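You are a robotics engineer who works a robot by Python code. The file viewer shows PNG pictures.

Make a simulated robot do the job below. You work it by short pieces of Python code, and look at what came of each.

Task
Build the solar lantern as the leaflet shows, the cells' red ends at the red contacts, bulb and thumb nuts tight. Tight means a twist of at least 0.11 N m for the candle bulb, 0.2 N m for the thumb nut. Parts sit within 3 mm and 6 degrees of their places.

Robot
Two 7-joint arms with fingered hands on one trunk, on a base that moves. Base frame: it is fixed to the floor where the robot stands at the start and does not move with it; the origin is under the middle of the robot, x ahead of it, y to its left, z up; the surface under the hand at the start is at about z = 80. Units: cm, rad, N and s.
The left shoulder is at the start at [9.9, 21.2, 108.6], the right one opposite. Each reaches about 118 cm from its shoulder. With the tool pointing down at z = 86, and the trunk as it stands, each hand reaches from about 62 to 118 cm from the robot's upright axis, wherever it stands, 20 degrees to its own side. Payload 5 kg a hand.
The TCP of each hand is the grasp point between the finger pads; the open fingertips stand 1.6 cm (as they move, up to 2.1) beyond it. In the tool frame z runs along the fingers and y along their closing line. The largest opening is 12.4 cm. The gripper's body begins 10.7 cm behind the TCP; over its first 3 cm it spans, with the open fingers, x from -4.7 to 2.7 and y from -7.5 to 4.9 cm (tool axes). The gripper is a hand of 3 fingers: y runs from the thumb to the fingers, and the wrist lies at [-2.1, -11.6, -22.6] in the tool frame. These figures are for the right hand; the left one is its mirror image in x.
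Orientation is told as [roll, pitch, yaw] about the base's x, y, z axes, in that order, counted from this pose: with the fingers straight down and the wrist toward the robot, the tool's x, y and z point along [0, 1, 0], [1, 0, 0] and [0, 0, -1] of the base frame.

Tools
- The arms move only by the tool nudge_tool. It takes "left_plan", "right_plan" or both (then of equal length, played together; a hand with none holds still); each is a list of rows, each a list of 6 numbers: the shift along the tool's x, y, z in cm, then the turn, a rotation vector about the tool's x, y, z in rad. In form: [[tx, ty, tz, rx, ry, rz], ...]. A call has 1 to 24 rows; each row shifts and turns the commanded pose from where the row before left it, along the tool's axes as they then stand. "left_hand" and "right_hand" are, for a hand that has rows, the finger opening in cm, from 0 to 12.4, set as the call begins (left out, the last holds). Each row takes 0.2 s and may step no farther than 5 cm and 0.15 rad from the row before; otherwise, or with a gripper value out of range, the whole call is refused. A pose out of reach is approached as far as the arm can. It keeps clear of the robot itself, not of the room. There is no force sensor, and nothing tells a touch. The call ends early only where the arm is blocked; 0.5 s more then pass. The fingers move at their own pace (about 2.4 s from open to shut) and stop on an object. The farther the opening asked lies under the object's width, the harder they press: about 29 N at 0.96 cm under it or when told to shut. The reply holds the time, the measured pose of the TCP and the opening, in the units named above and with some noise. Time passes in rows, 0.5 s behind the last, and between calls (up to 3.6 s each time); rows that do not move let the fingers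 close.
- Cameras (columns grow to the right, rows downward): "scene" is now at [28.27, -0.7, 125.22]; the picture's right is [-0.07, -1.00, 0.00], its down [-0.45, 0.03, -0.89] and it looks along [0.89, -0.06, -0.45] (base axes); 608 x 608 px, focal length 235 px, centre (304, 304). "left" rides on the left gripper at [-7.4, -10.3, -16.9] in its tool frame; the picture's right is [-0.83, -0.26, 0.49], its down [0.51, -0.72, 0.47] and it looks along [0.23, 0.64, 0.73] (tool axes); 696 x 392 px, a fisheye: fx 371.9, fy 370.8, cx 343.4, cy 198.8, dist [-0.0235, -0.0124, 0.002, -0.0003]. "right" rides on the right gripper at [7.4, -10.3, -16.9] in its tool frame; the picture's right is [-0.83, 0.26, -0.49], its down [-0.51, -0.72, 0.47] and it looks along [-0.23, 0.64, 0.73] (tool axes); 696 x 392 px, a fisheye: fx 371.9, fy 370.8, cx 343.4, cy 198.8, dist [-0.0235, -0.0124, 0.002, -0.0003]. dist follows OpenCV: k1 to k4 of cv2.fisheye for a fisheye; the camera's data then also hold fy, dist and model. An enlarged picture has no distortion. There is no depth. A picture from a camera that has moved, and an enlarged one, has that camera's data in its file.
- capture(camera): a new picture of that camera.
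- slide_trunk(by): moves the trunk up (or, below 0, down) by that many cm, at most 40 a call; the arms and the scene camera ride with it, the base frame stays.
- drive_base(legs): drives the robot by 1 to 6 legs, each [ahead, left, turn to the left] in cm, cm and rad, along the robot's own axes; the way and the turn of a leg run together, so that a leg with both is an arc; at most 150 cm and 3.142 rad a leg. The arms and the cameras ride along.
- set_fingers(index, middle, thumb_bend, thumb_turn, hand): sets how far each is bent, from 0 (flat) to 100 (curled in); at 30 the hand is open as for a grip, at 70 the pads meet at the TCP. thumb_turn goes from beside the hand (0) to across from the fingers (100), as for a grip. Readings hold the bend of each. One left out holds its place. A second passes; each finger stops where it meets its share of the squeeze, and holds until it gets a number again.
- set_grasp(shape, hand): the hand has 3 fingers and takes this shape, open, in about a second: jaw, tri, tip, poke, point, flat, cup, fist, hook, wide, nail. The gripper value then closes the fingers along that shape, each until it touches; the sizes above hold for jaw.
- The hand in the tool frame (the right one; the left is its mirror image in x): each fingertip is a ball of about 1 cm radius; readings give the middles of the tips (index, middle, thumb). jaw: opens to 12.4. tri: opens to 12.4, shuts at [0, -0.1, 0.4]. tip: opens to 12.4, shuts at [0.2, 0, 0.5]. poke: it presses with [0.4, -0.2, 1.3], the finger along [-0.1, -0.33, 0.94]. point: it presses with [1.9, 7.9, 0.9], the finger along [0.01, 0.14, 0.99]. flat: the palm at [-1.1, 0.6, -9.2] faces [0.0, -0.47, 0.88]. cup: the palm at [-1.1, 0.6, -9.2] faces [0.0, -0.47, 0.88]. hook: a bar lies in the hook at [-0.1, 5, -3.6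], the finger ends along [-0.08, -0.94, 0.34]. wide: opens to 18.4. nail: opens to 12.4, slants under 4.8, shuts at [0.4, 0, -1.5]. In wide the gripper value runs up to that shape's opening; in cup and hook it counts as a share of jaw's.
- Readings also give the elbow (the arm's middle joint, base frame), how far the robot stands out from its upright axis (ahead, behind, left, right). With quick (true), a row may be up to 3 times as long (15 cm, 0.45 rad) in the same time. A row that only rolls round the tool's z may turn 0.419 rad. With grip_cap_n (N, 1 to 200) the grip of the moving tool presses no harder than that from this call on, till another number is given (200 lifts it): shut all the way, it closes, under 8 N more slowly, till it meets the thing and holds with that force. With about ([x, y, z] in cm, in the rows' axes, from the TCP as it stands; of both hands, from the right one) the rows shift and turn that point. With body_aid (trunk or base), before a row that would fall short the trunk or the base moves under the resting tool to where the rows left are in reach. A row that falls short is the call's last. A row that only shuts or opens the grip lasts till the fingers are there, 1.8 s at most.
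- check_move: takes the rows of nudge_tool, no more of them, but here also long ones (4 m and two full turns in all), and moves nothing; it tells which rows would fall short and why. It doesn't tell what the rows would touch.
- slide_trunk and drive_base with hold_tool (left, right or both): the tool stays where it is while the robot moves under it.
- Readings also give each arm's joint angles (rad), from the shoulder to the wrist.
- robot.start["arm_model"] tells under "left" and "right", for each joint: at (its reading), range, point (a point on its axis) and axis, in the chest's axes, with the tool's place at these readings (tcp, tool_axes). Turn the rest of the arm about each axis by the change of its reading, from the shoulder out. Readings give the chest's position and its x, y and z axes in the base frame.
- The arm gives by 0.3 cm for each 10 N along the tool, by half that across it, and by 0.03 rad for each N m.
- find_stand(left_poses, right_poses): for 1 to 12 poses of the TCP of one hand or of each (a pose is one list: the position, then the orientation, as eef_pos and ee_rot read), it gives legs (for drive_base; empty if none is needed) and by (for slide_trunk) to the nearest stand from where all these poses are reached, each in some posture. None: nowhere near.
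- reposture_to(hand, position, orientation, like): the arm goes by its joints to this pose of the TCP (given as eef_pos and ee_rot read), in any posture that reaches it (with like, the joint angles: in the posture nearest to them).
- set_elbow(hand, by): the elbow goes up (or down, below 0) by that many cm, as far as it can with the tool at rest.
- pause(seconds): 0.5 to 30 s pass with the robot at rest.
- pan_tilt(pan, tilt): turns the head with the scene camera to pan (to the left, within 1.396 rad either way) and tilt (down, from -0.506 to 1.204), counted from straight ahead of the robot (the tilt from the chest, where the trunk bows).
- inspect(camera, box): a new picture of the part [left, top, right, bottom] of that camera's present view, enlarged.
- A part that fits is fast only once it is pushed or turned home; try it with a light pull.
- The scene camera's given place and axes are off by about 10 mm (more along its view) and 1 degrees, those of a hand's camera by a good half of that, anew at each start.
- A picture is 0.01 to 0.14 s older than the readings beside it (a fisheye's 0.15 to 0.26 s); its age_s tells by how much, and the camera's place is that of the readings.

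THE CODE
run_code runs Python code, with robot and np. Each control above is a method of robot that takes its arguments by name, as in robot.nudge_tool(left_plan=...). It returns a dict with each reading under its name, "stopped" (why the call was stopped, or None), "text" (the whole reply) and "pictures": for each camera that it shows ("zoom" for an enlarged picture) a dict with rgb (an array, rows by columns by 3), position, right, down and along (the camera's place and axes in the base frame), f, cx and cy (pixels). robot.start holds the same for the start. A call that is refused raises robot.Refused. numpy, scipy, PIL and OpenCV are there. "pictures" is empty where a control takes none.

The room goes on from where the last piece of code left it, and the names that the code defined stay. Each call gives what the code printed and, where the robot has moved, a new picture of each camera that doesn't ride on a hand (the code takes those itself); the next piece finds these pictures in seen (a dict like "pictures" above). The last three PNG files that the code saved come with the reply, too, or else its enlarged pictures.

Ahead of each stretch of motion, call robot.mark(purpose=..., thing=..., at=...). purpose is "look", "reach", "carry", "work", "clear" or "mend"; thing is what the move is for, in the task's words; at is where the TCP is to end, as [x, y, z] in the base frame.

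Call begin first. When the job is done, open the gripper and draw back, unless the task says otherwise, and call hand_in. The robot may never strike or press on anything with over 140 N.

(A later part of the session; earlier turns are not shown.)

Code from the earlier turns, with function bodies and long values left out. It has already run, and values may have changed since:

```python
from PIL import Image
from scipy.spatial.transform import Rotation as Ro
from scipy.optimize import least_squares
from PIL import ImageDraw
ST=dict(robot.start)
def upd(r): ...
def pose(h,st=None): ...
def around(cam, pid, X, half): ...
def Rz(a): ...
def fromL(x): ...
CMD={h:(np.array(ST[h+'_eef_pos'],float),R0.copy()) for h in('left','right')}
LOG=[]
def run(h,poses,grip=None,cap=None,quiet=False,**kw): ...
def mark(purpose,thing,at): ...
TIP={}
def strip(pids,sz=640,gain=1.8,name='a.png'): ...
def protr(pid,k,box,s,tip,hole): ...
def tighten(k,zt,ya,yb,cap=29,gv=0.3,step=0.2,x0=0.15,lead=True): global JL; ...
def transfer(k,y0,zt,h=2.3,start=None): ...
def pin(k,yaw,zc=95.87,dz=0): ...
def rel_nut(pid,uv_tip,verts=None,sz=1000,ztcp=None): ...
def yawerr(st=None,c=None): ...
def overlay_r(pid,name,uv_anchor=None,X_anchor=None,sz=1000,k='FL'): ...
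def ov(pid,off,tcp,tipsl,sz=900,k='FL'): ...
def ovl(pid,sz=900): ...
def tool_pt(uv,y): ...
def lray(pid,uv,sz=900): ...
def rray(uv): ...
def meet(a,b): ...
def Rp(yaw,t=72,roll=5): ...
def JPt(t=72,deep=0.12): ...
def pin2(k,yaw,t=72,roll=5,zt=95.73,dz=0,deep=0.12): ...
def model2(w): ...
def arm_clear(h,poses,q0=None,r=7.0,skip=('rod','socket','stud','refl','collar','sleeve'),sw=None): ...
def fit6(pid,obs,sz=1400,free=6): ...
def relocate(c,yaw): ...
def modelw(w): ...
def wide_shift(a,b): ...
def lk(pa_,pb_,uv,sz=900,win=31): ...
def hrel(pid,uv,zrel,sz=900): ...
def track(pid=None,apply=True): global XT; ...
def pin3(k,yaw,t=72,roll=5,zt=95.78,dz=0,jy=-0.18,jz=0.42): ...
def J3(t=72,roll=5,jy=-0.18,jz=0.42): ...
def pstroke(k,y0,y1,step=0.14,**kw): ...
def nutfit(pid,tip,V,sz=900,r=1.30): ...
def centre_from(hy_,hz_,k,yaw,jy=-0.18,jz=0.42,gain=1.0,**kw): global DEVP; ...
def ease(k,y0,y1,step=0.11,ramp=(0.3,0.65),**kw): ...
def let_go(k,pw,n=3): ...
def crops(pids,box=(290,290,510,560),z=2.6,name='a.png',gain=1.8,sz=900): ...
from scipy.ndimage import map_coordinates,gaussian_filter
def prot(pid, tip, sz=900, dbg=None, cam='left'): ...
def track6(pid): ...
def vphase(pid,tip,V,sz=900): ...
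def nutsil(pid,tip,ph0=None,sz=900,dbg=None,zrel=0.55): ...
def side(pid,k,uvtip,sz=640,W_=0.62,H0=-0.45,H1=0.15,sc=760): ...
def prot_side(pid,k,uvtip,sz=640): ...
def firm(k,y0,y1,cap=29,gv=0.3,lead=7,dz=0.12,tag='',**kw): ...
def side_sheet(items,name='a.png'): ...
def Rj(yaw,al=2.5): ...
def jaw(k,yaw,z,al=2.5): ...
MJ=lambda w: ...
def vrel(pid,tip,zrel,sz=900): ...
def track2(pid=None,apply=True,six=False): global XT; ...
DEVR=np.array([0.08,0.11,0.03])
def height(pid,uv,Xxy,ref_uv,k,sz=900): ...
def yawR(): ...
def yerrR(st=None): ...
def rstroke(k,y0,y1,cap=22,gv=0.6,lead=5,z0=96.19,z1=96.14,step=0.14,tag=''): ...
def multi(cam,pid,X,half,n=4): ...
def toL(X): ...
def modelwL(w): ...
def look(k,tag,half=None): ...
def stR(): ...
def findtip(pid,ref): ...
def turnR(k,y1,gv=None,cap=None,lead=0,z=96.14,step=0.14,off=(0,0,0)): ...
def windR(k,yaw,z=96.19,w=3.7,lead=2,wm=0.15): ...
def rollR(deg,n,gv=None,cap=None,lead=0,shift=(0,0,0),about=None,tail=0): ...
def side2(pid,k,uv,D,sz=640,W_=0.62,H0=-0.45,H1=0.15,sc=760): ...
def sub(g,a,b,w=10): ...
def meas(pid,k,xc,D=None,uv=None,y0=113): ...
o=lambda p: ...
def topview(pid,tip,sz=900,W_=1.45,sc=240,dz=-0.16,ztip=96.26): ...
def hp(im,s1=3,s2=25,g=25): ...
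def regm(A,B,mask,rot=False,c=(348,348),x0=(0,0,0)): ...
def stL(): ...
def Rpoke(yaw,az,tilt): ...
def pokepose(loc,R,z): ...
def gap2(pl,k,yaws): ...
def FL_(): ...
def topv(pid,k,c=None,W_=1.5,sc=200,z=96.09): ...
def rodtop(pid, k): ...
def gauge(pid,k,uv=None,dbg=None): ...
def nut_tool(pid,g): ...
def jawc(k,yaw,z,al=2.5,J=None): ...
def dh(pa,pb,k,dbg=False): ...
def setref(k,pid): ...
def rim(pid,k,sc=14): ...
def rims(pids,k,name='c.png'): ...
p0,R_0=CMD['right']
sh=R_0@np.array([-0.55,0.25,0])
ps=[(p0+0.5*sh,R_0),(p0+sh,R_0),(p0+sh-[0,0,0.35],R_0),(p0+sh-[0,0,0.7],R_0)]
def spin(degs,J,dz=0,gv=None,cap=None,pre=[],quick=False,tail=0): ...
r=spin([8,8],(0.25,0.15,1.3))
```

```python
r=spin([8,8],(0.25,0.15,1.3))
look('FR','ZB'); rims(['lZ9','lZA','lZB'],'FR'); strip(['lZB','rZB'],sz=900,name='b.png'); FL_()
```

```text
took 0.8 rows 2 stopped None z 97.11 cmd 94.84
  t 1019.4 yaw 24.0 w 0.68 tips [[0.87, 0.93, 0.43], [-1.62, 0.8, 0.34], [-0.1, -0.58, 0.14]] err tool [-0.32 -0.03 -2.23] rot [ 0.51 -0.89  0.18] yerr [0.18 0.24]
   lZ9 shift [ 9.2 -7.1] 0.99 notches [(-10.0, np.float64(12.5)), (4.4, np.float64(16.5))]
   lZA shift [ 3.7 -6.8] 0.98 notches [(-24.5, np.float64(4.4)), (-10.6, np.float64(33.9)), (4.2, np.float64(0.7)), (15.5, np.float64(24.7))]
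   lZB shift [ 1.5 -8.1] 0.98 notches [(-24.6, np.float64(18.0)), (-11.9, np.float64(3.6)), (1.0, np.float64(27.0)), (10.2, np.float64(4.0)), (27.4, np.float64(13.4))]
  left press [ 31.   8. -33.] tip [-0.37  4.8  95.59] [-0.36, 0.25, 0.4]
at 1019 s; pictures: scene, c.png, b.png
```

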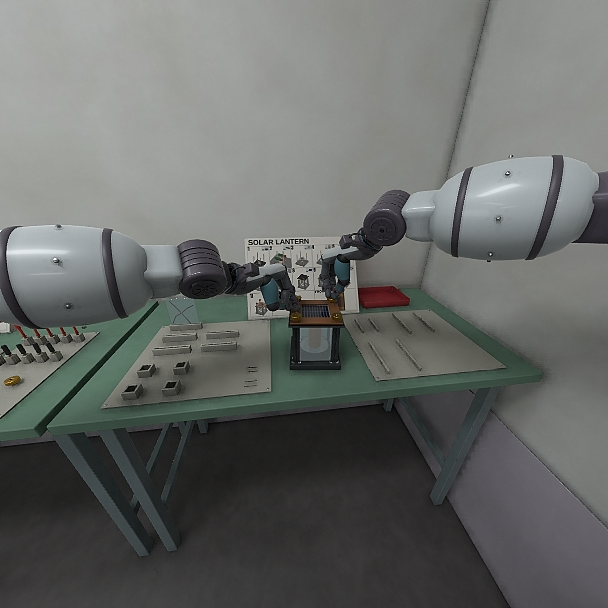

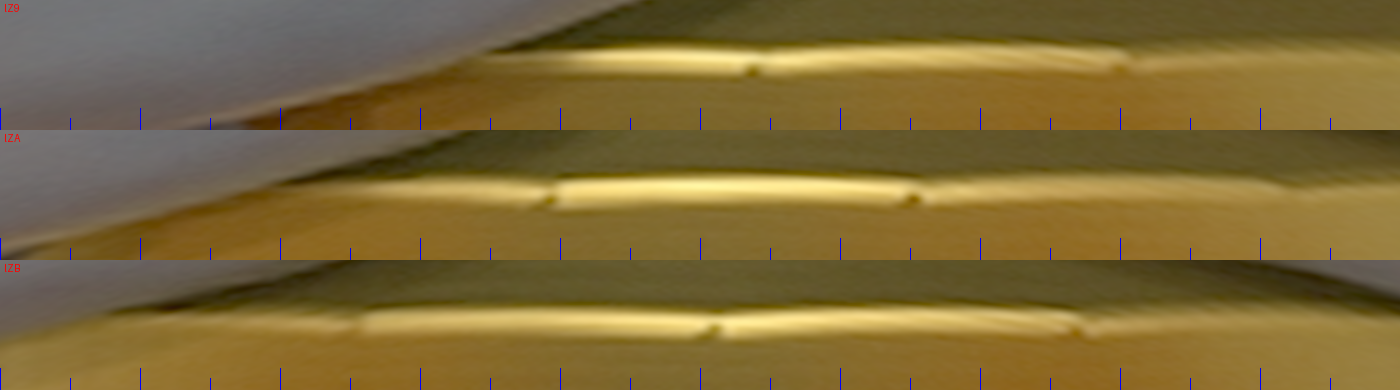

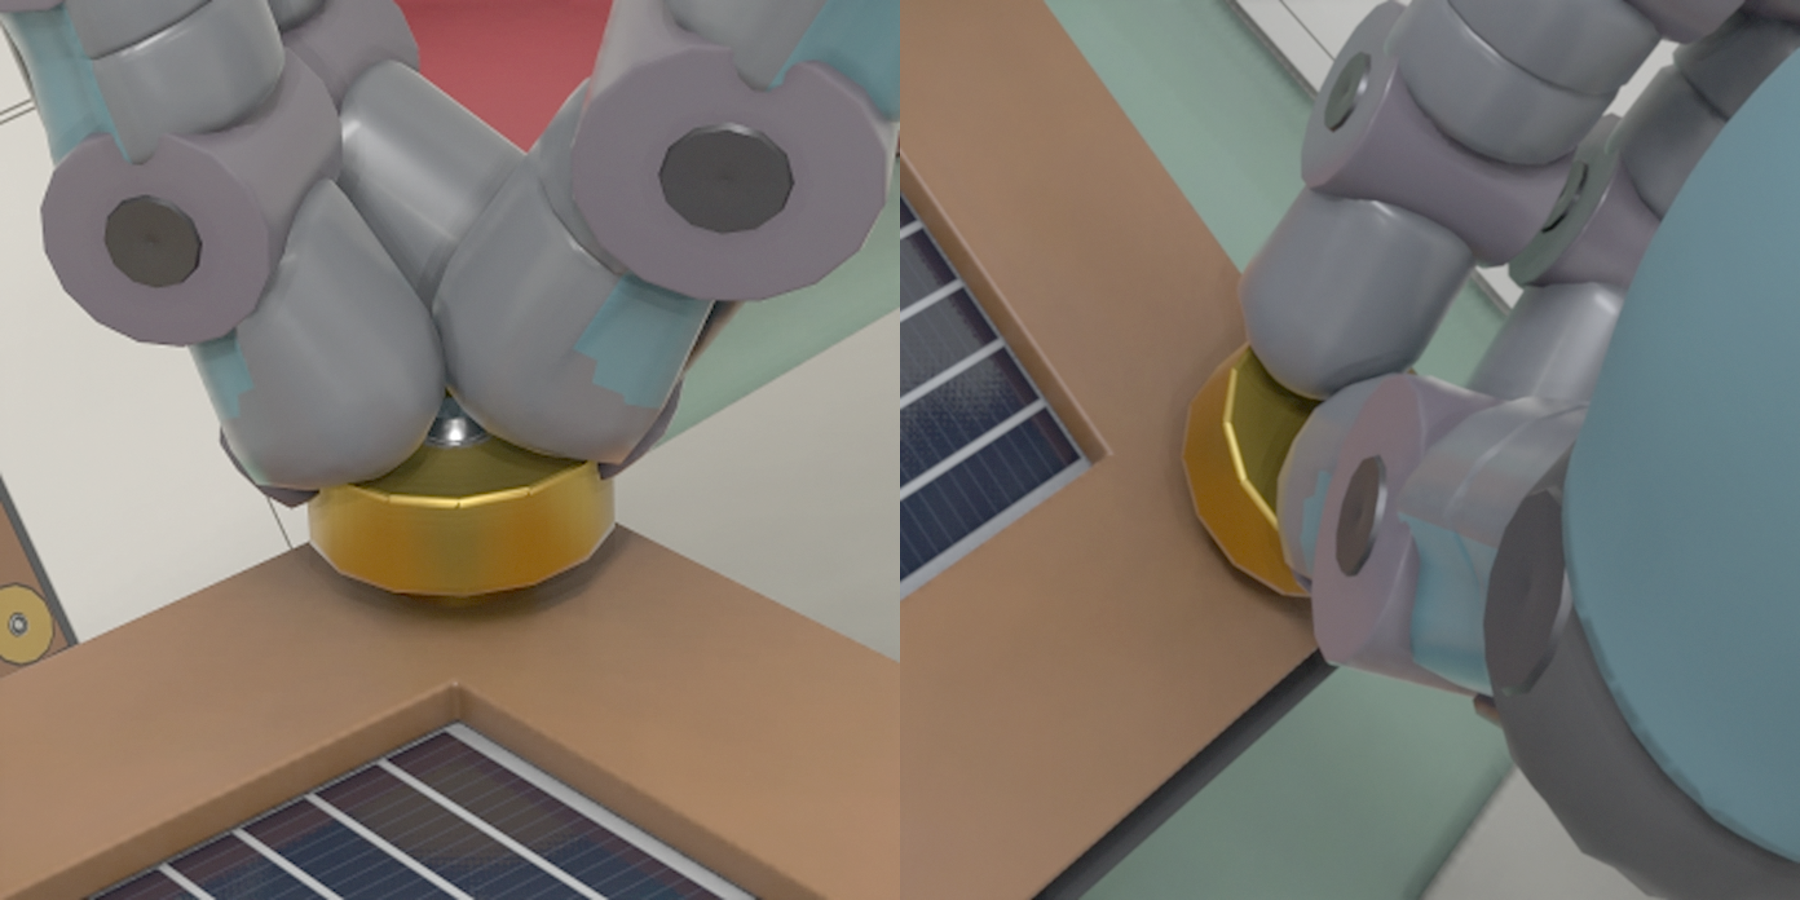

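```python
print(gap2(pose('left'),'FR',range(-20,30,5)))
sh=CMD['right'][1]@np.array([-0.12,0,0]); sh[2]=0
CMDs=CMD['right']
r=spin([6,6,6],(0.13,0.15,1.3))
look('FR','ZC'); rims(['lZA','lZB','lZC'],'FR'); strip(['lZC','rZC'],sz=900,name='b.png'); FL_()
```

```text
(3.3, -20, 'cam', 'palm')
  took 1.1 rows 3 stopped None z 97.03 cmd 94.84
  t 1020.5 yaw 6.0 w 0.68 tips [[0.87, 0.93, 0.43], [-1.6, 0.88, 0.32], [-0.02, -0.66, 0.05]] err tool [-0.41  0.1  -2.25] rot [ 0.49 -1.08  0.31] yerr [0.31 0.35]
   lZA shift [ 3.7 -6.8] 0.98 notches [(-24.5, np.float64(4.4)), (-10.6, np.float64(33.9)), (4.2, np.float64(0.7)), (15.5, np.float64(24.7))]
   lZB shift [ 1.5 -8.1] 0.98 notches [(-24.6, np.float64(18.0)), (-11.9, np.float64(3.6)), (1.0, np.float64(27.0)), (10.2, np.float64(4.0)), (27.4, np.float64(13.4))]
   lZC shift [ 3.1 -6.8] 0.96 notches [(-20.4, np.float64(16.5)), (-7.3, np.float64(1.6)), (5.9, np.float64(17.4)), (21.6, np.float64(4.7))]
  left press [ 31.   8. -33.] tip [-0.37  4.8  95.59] [-0.36, 0.25, 0.4]
at 1021 s; pictures: scene, c.png, b.png
```

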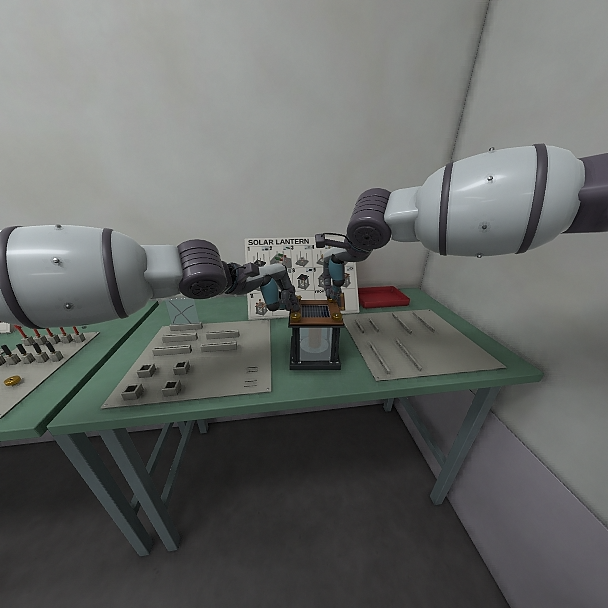

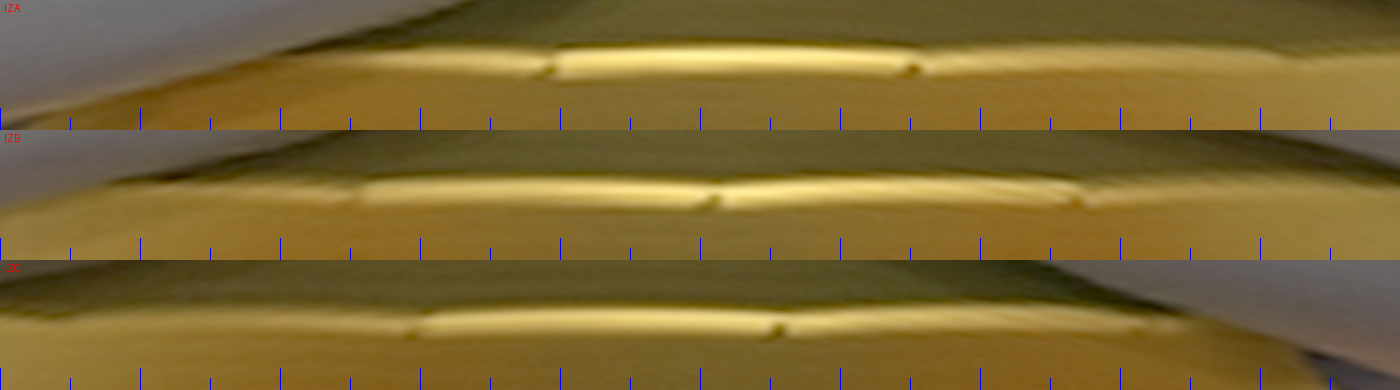

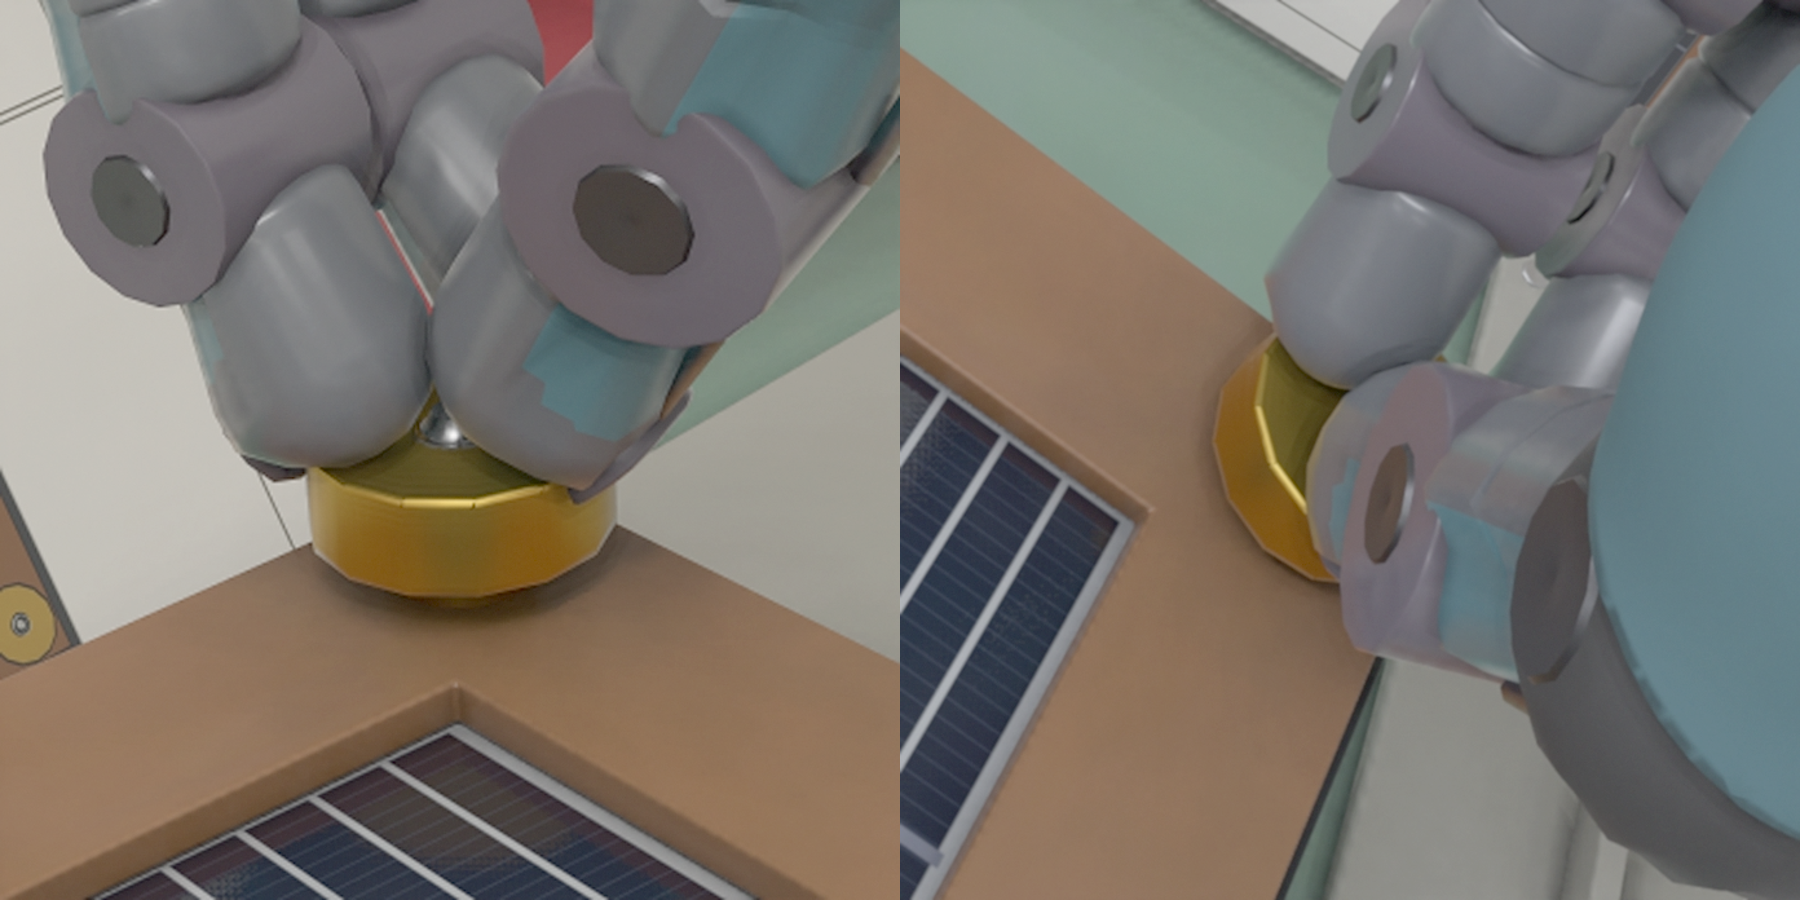

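```python
r=spin([6,6,6],(0.2,0.1,1.3),pre=[(-0.04,-0.17,0)])
look('FR','ZD'); rims(['lZB','lZC','lZD'],'FR'); strip(['lZD','rZD'],sz=900,name='b.png'); FL_(); print(ST['right_joint angles'])
```

```text
took 1.5 rows 4 stopped None z 97.09 cmd 94.84
  t 1022.0 yaw -12.0 w 0.69 tips [[0.81, 1.14, 0.4], [-1.61, 0.76, 0.31], [-0.13, -0.48, -0.04]] err tool [-0.11 -0.04 -2.33] rot [ 0.4  -1.01  0.2 ] yerr [0.2  0.25]
   lZB shift [ 1.5 -8.1] 0.98 notches [(-24.6, np.float64(18.0)), (-11.9, np.float64(3.6)), (1.0, np.float64(27.0)), (10.2, np.float64(4.0)), (27.4, np.float64(13.4))]
   lZC shift [ 3.1 -6.8] 0.96 notches [(-20.4, np.float64(16.5)), (-7.3, np.float64(1.6)), (5.9, np.float64(17.4)), (21.6, np.float64(4.7))]
   lZD shift [-0.6 -4.3] 0.83 notches [(-18.7, np.float64(32.2)), (7.9, np.float64(19.4)), (27.1, np.float64(2.1))]
  left press [ 29.   4. -33.] tip [-0.34  4.87 95.6 ] [-0.36, 0.25, 0.4]
[-0.389, 2.489, 1.087, 1.792, 1.201, -1.157, 1.449]
at 1023 s; pictures: scene, c.png, b.png
```

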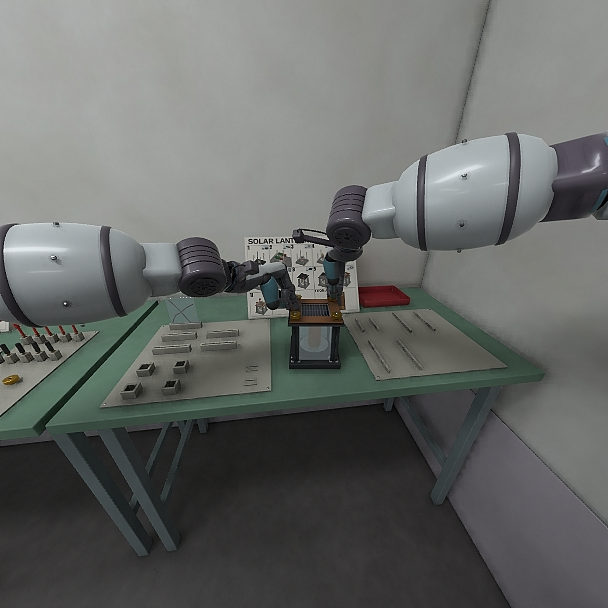

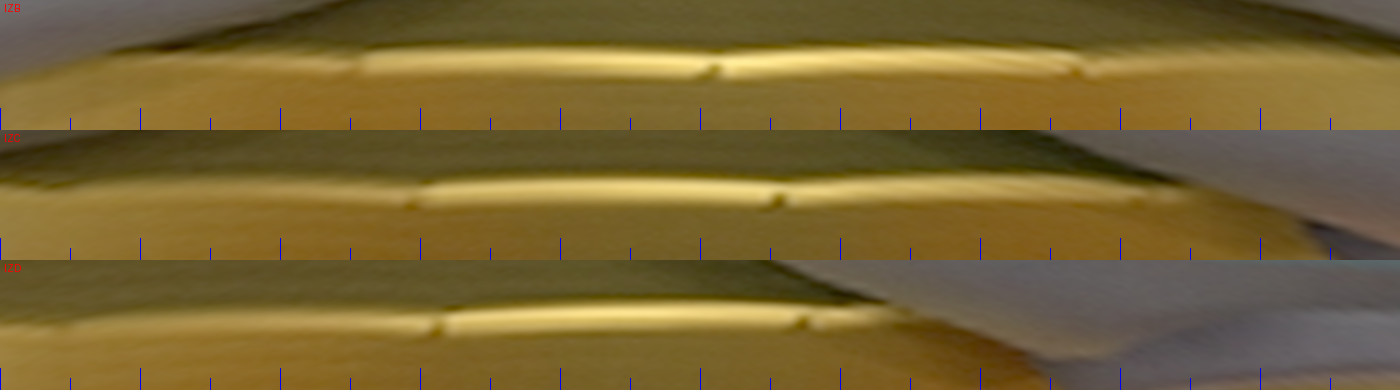

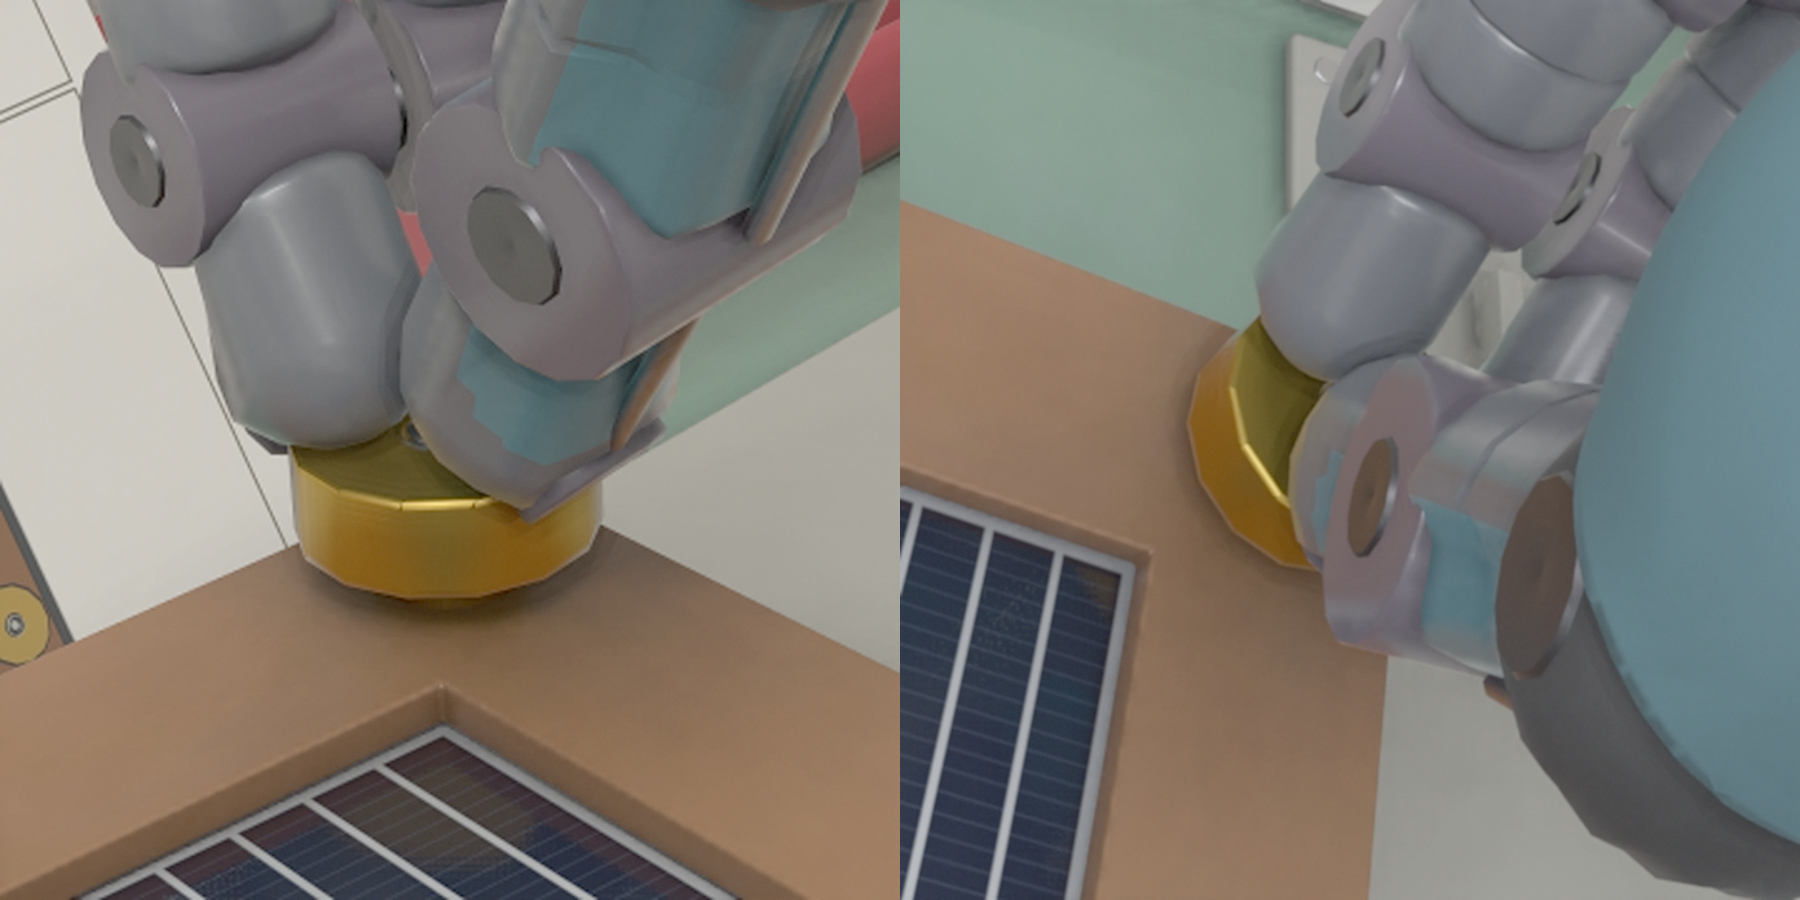

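```python
JT=np.array([0.3,0.1,1.2])
def topR(k,yaw,z,al=5,c=None):
    R=Rj(yaw,al); c=TIP[k][:2] if c is None else c; return (np.r_[c-(R@JT)[:2]-DEVR[:2],z],R)
p0,R_0=CMD['right']
ps=[(p0+[0,0,1.2],R_0),(p0+[0,0,2.6],R_0)]+[topR('FR',y,z) for y,z in zip(np.linspace(-12,52,9)[1:],[98.1,98.3,98.4,98.4,98.4,98.4,98.4,98.4])]
mark('clear','thumb nut',ps[-1][0]); run('right',ps,quiet=True); stR(); FL_(); print(ST['right_eef_pos'],CMD['right'][0])
track2(); look('FR','ZE'); strip(['lZE','rZE'],sz=900,name='b.png'); rims(['lZ6','lZC','lZE'],'FR')
dh('lZ6','lZE','FR'); dh('lZ2','lZE','FR')
```

```text
t 1025.3 yaw 52.0 w 0.01 tips [[1.14, 0.44, 0.45], [-1.55, 0.57, 0.42], [-0.18, 0.21, -0.02]] err tool [-0.06 -0.03 -0.03] rot [-0.01 -0.35  0.14] yerr [0.14 0.21]
  left press [  7.  -3. -33.] tip [-0.01  5.01 95.62] [-0.36, 0.25, 0.4]
[85.87, -13.77, 98.57] [ 85.806 -13.714  98.4  ]
  lantern moved [0.01 0.19 0.26] n 4 med 0.2 tilt [-0.68 -1.14]
   lZ6 shift [ 0. -0.] 1.0 notches [(-25.7, np.float64(4.5)), (-10.1, np.float64(16.2)), (2.6, np.float64(1.3)), (16.3, np.float64(18.5))]
   lZC shift [ 3.1 -6.8] 0.96 notches [(-20.4, np.float64(16.5)), (-7.3, np.float64(1.6)), (5.9, np.float64(17.4)), (21.6, np.float64(4.7))]
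   lZE shift [12.2 -3. ] 0.83 notches [(-19.1, np.float64(18.5)), (-0.9, np.float64(0.7)), (7.8, np.float64(19.9)), (25.9, np.float64(4.2))]
  lZ6->lZE cw phase 5.8 (mod 25.7); by height: ring 243 deg, outline 295 deg [ 2.55 -5.04] [ 30.74 -13.14]
  lZ2->lZE cw phase 21.2 (mod 25.7); by height: ring 245 deg, outline 294 deg [ 2.83 -4.24] [ 31.63 -12.14]
at 1027 s; pictures: scene, b.png, c.png
```

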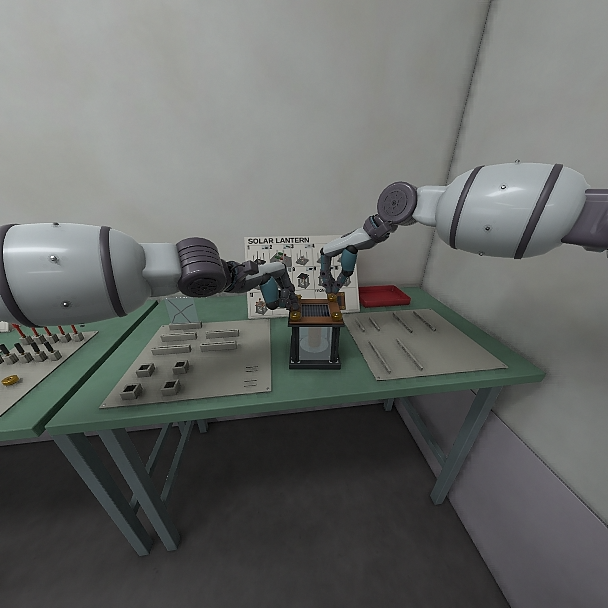

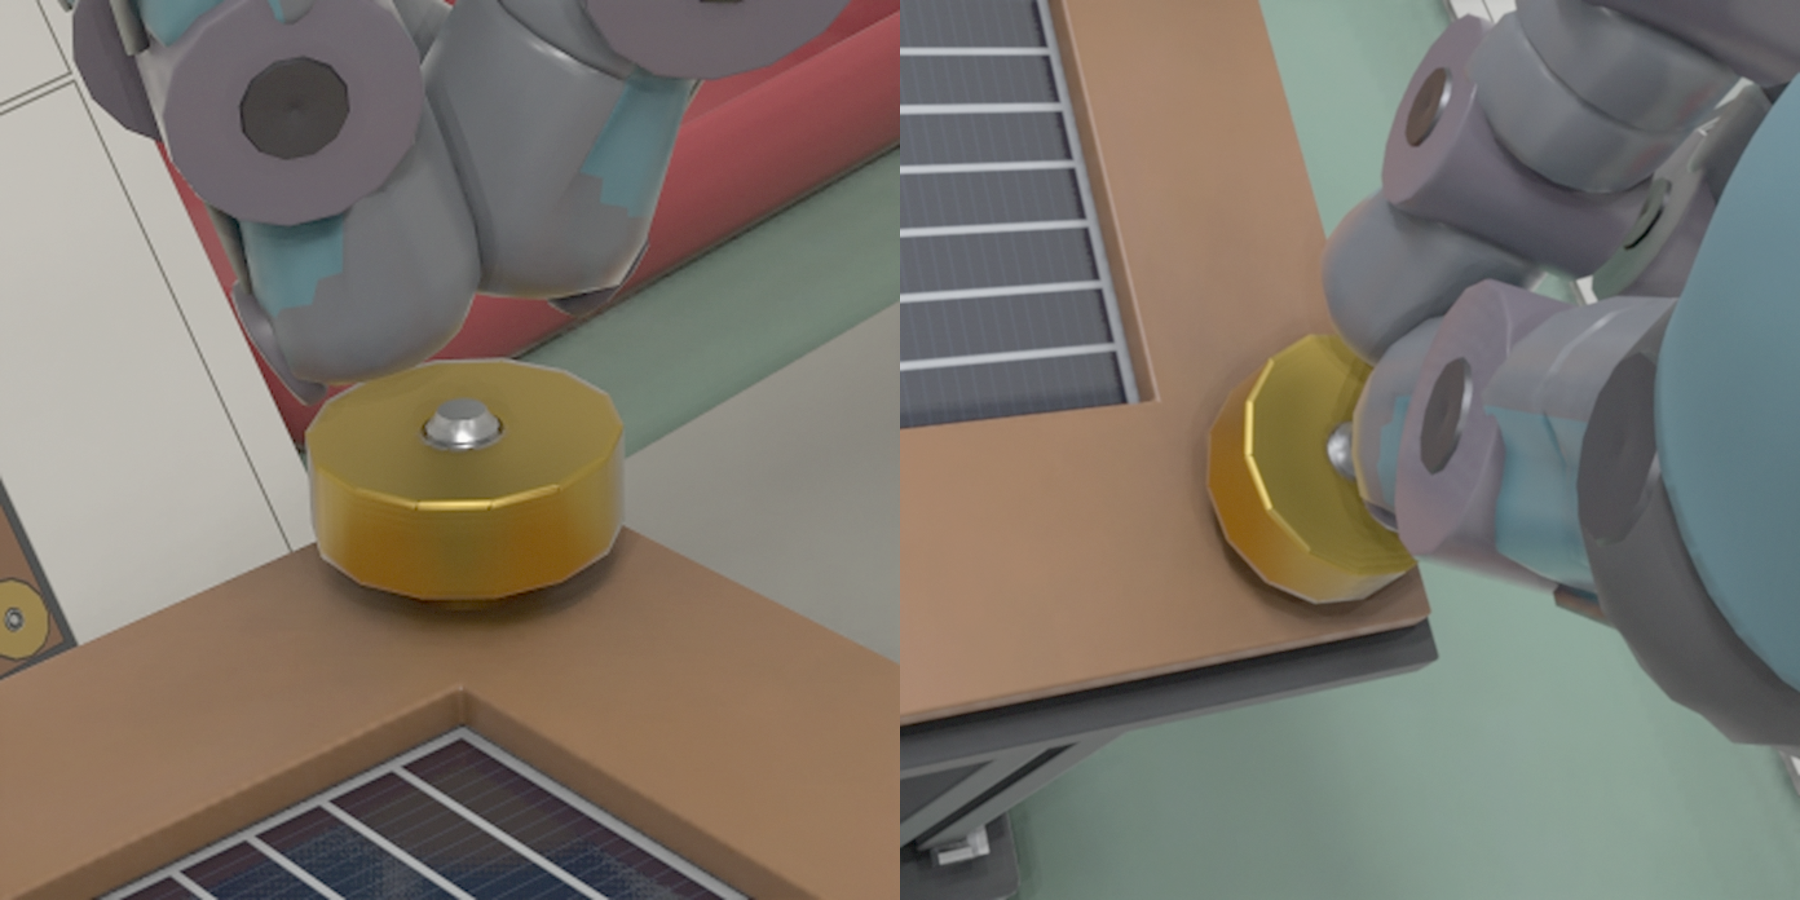

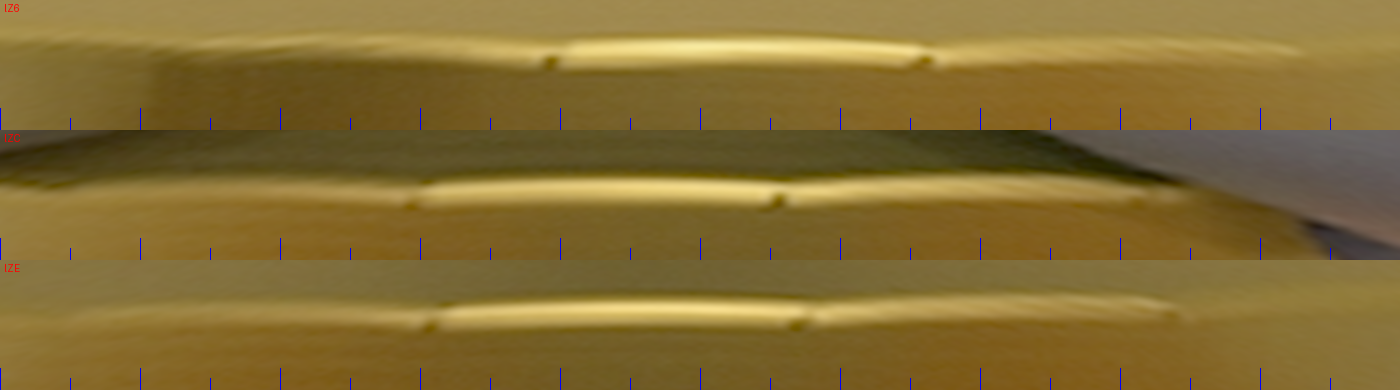

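```python
around('right','rZF',fromL([0,0,12.5]),130); around('left','lZF',fromL([0,0,12.5]),110); around('scene','sZF',fromL([0,0,11]),32)
strip(['rZF','lZF'],sz=1000,name='b.png'); strip(['sZF','sZ1'],sz=1000,name='c.png')
```

```text
at 1029 s; pictures: b.png, c.png
```

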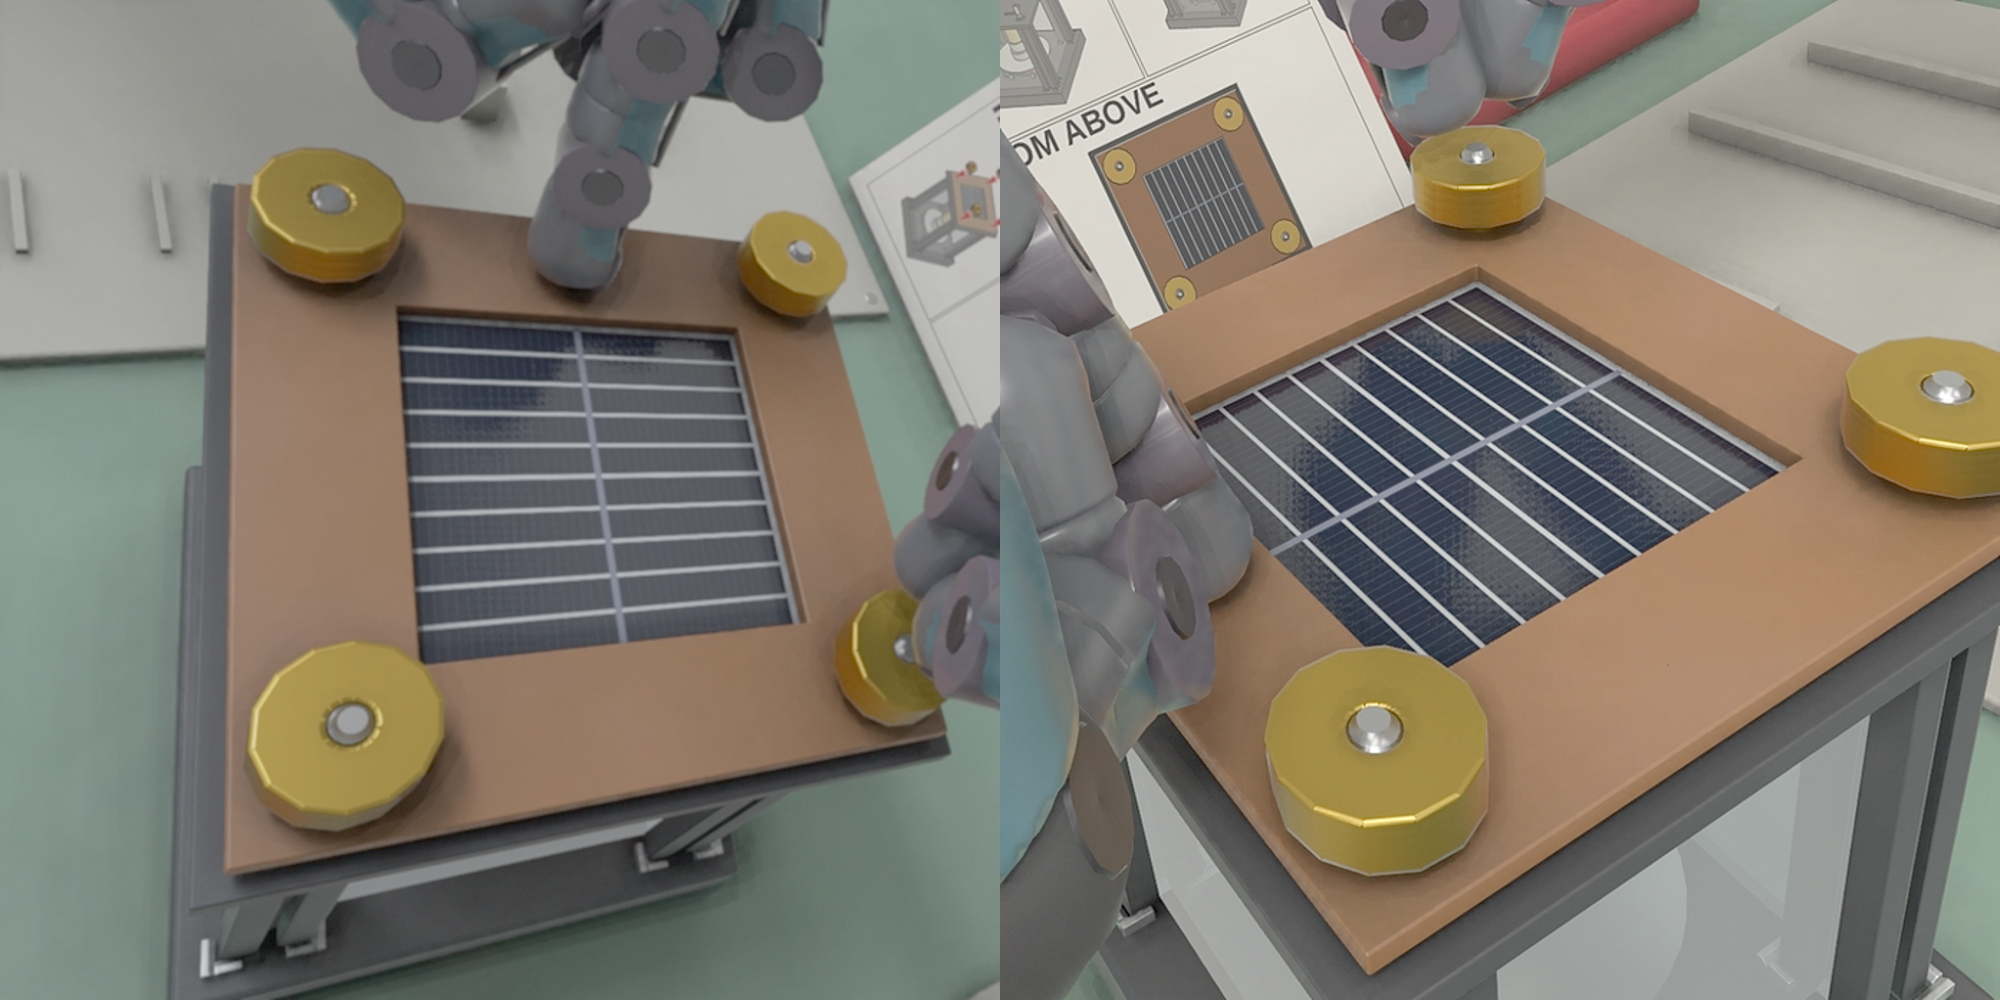

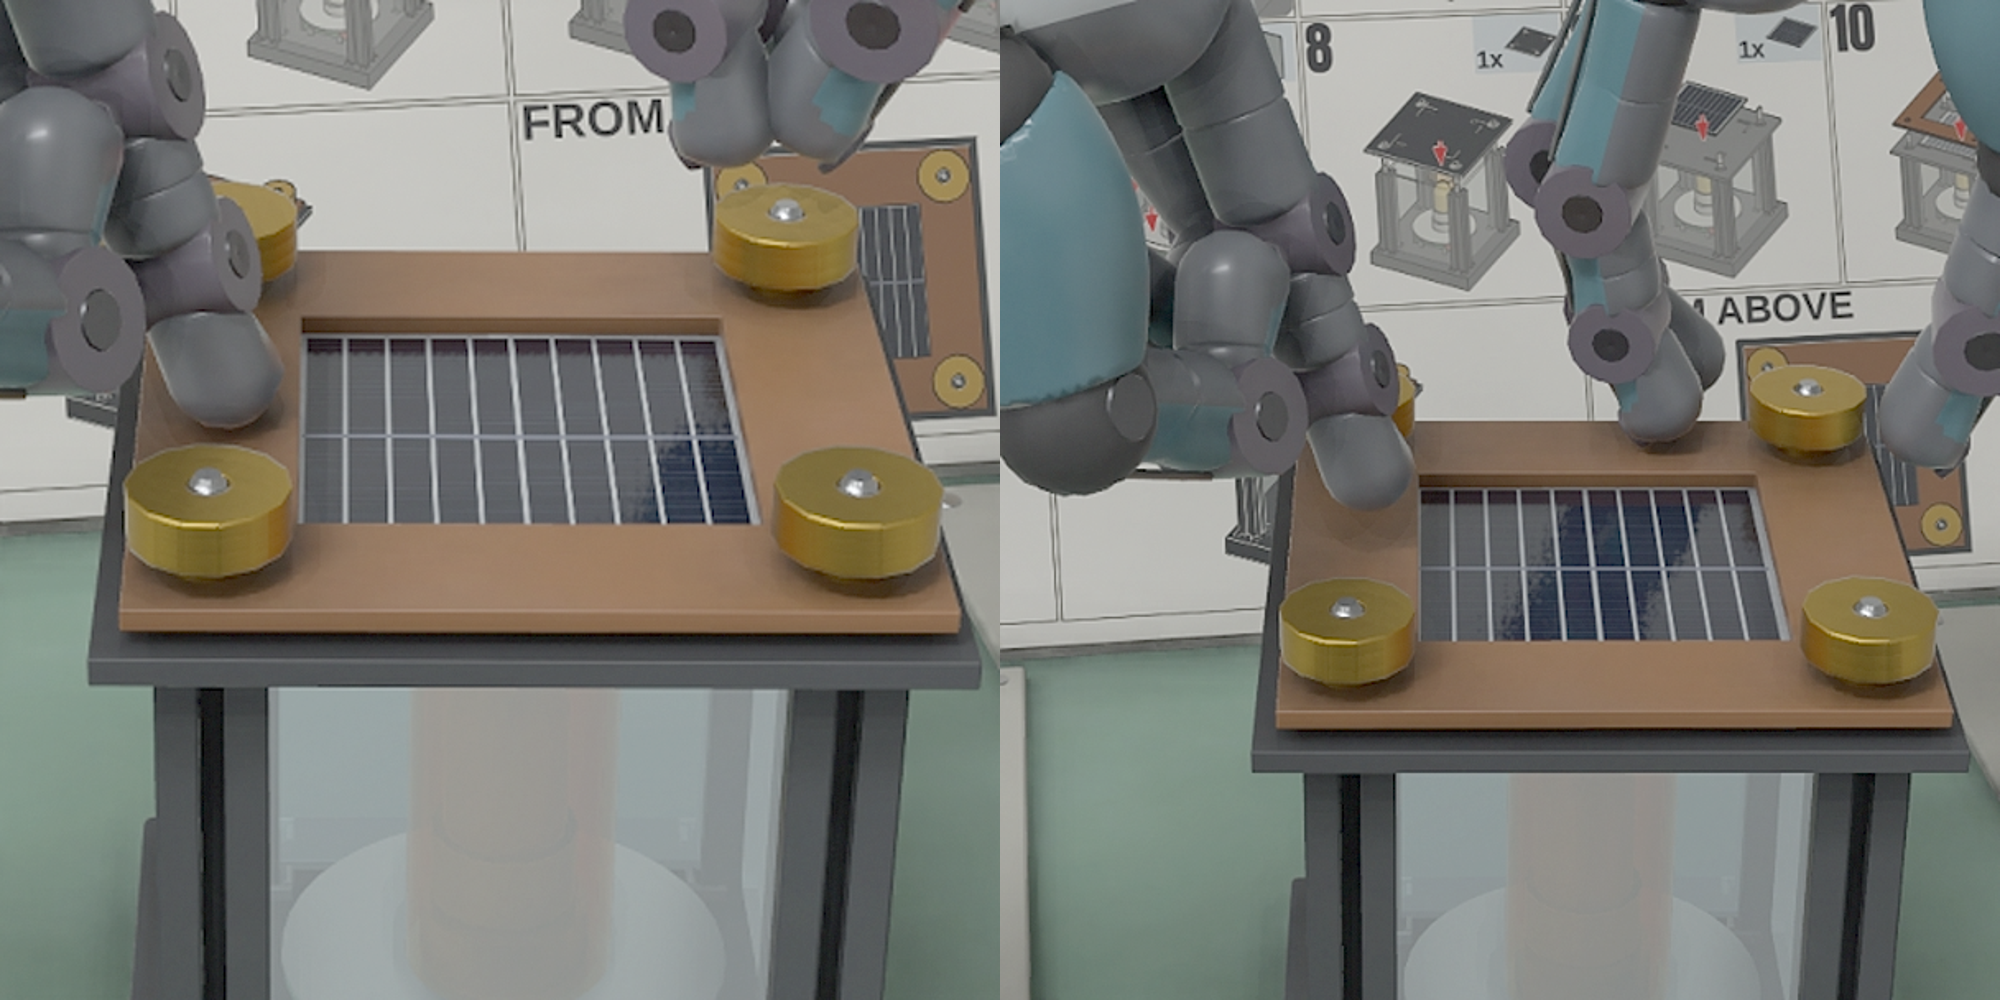

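```python
def protc(pid,k,g=None,dbg=None):
    # protrusion from the grey rod top's outline against the brass face, and the hole ring
    g=g or gauge(pid,k); sc=300; im=topv(pid,k,g['c'],W_=0.8,sc=sc,z=96.06); n=im.shape[0]; c=np.array([n/2,n/2])
    Y=gaussian_filter(im[...,0]-im[...,2],1.5); L=gaussian_filter(im.mean(2),1.5); vi=-np.array([g['vd'][1],g['vd'][0]]); a0=np.arctan2(vi[1],vi[0])
    sm=lambda I,P:map_coordinates(I,[P[...,1],P[...,0]],order=1)
    def circ(P,r0,c0,fix=None):
        q=least_squares(lambda x:np.linalg.norm(P-x[:2],axis=1)-(fix or x[2]),np.r_[c0,r0],loss='soft_l1',f_scale=1); return q.x
    ct=c+vi*0.195*g['cot']*sc; rs=np.arange(0.12*sc,0.29*sc,0.5)
    for it in range(3):
        an=a0+np.radians(np.arange(-75,76,5)); U=np.c_[np.cos(an),np.sin(an)]; pr=sm(Y,ct+U[:,None]*rs[None,:,None]); P=[]
        for u,p_ in zip(U,pr):
            lo,hi=p_[:8].mean(),p_[-8:].mean(); P.append(ct+u*(rs[0]+0.5*((hi-p_)/(hi-lo)).clip(0,1).sum()))
        P=np.array(P); xt=circ(P,0.2*sc,ct); ct=xt[:2]
    cr=c+vi*0.03*g['cot']*sc; rs=np.arange(0.27*sc,0.39*sc,0.5)
    for it in range(3):
        an=a0+np.radians(np.r_[np.arange(55,306,5)]); U=np.c_[np.cos(an),np.sin(an)]; pr=sm(L,cr+U[:,None]*rs[None,:,None]); P2=[]
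        for u,p_ in zip(U,pr):
            w=(np.minimum(p_[:6].max(),p_[-6:].mean())*0.5+0.5*p_.min()-p_).clip(0); P2.append(cr+u*((w@rs)/w.sum() if w.sum()>0 else rs[p_.argmin()]))
        P2=np.array(P2); xr=circ(P2,0.33*sc,cr); cr=xr[:2]
    far=(xt[:2]-c)@vi+xt[2]; near=(xr[:2]-c)@vi-xr[2]; f=1/sc/g['cot']
    print('  %s ph %.1f cot %.3f | top far-outline %.4f | top-ring centres %.4f | far-near %.4f | rt %.3f rr %.3f'%(pid,g['ph'],g['cot'],(far-0.2*sc)*f-0.03,((xt[:2]-xr[:2])@vi)*f,(far-near-0.53*sc)*f,xt[2]/sc,xr[2]/sc))
    if dbg is not None:
        a=Image.fromarray((255*(im.clip(0,255)/255)**(1/1.8)).astype(np.uint8)); dr=ImageDraw.Draw(a)
        for q in list(P)+list(P2): dr.point(tuple(q),fill=(255,0,0))
        dbg.append(np.array(a))
    return (far-near-0.53*sc)*f
D_=[]
for p in ['lZ2','lZ6','lZE']: protc(p,'FR',dbg=D_)
look('FR','ZG'); protc('lZG','FR',dbg=D_)
Image.fromarray(np.hstack(D_)).save('c.png')
```

```text
lZ2 ph 15.7 cot 1.871 | top far-outline 0.1759 | top-ring centres 0.1625 | far-near 0.1551 | rt 0.198 rr 0.318
  lZ6 ph 0.3 cot 1.871 | top far-outline 0.1743 | top-ring centres 0.1614 | far-near 0.1545 | rt 0.199 rr 0.318
  lZE ph 20.2 cot 1.869 | top far-outline 0.1974 | top-ring centres 0.1784 | far-near 0.1728 | rt 0.197 rr 0.322
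  lZG ph 19.6 cot 1.870 | top far-outline 0.1920 | top-ring centres 0.1726 | far-near 0.1670 | rt 0.198 rr 0.322
at 1032 s; pictures: c.png
```

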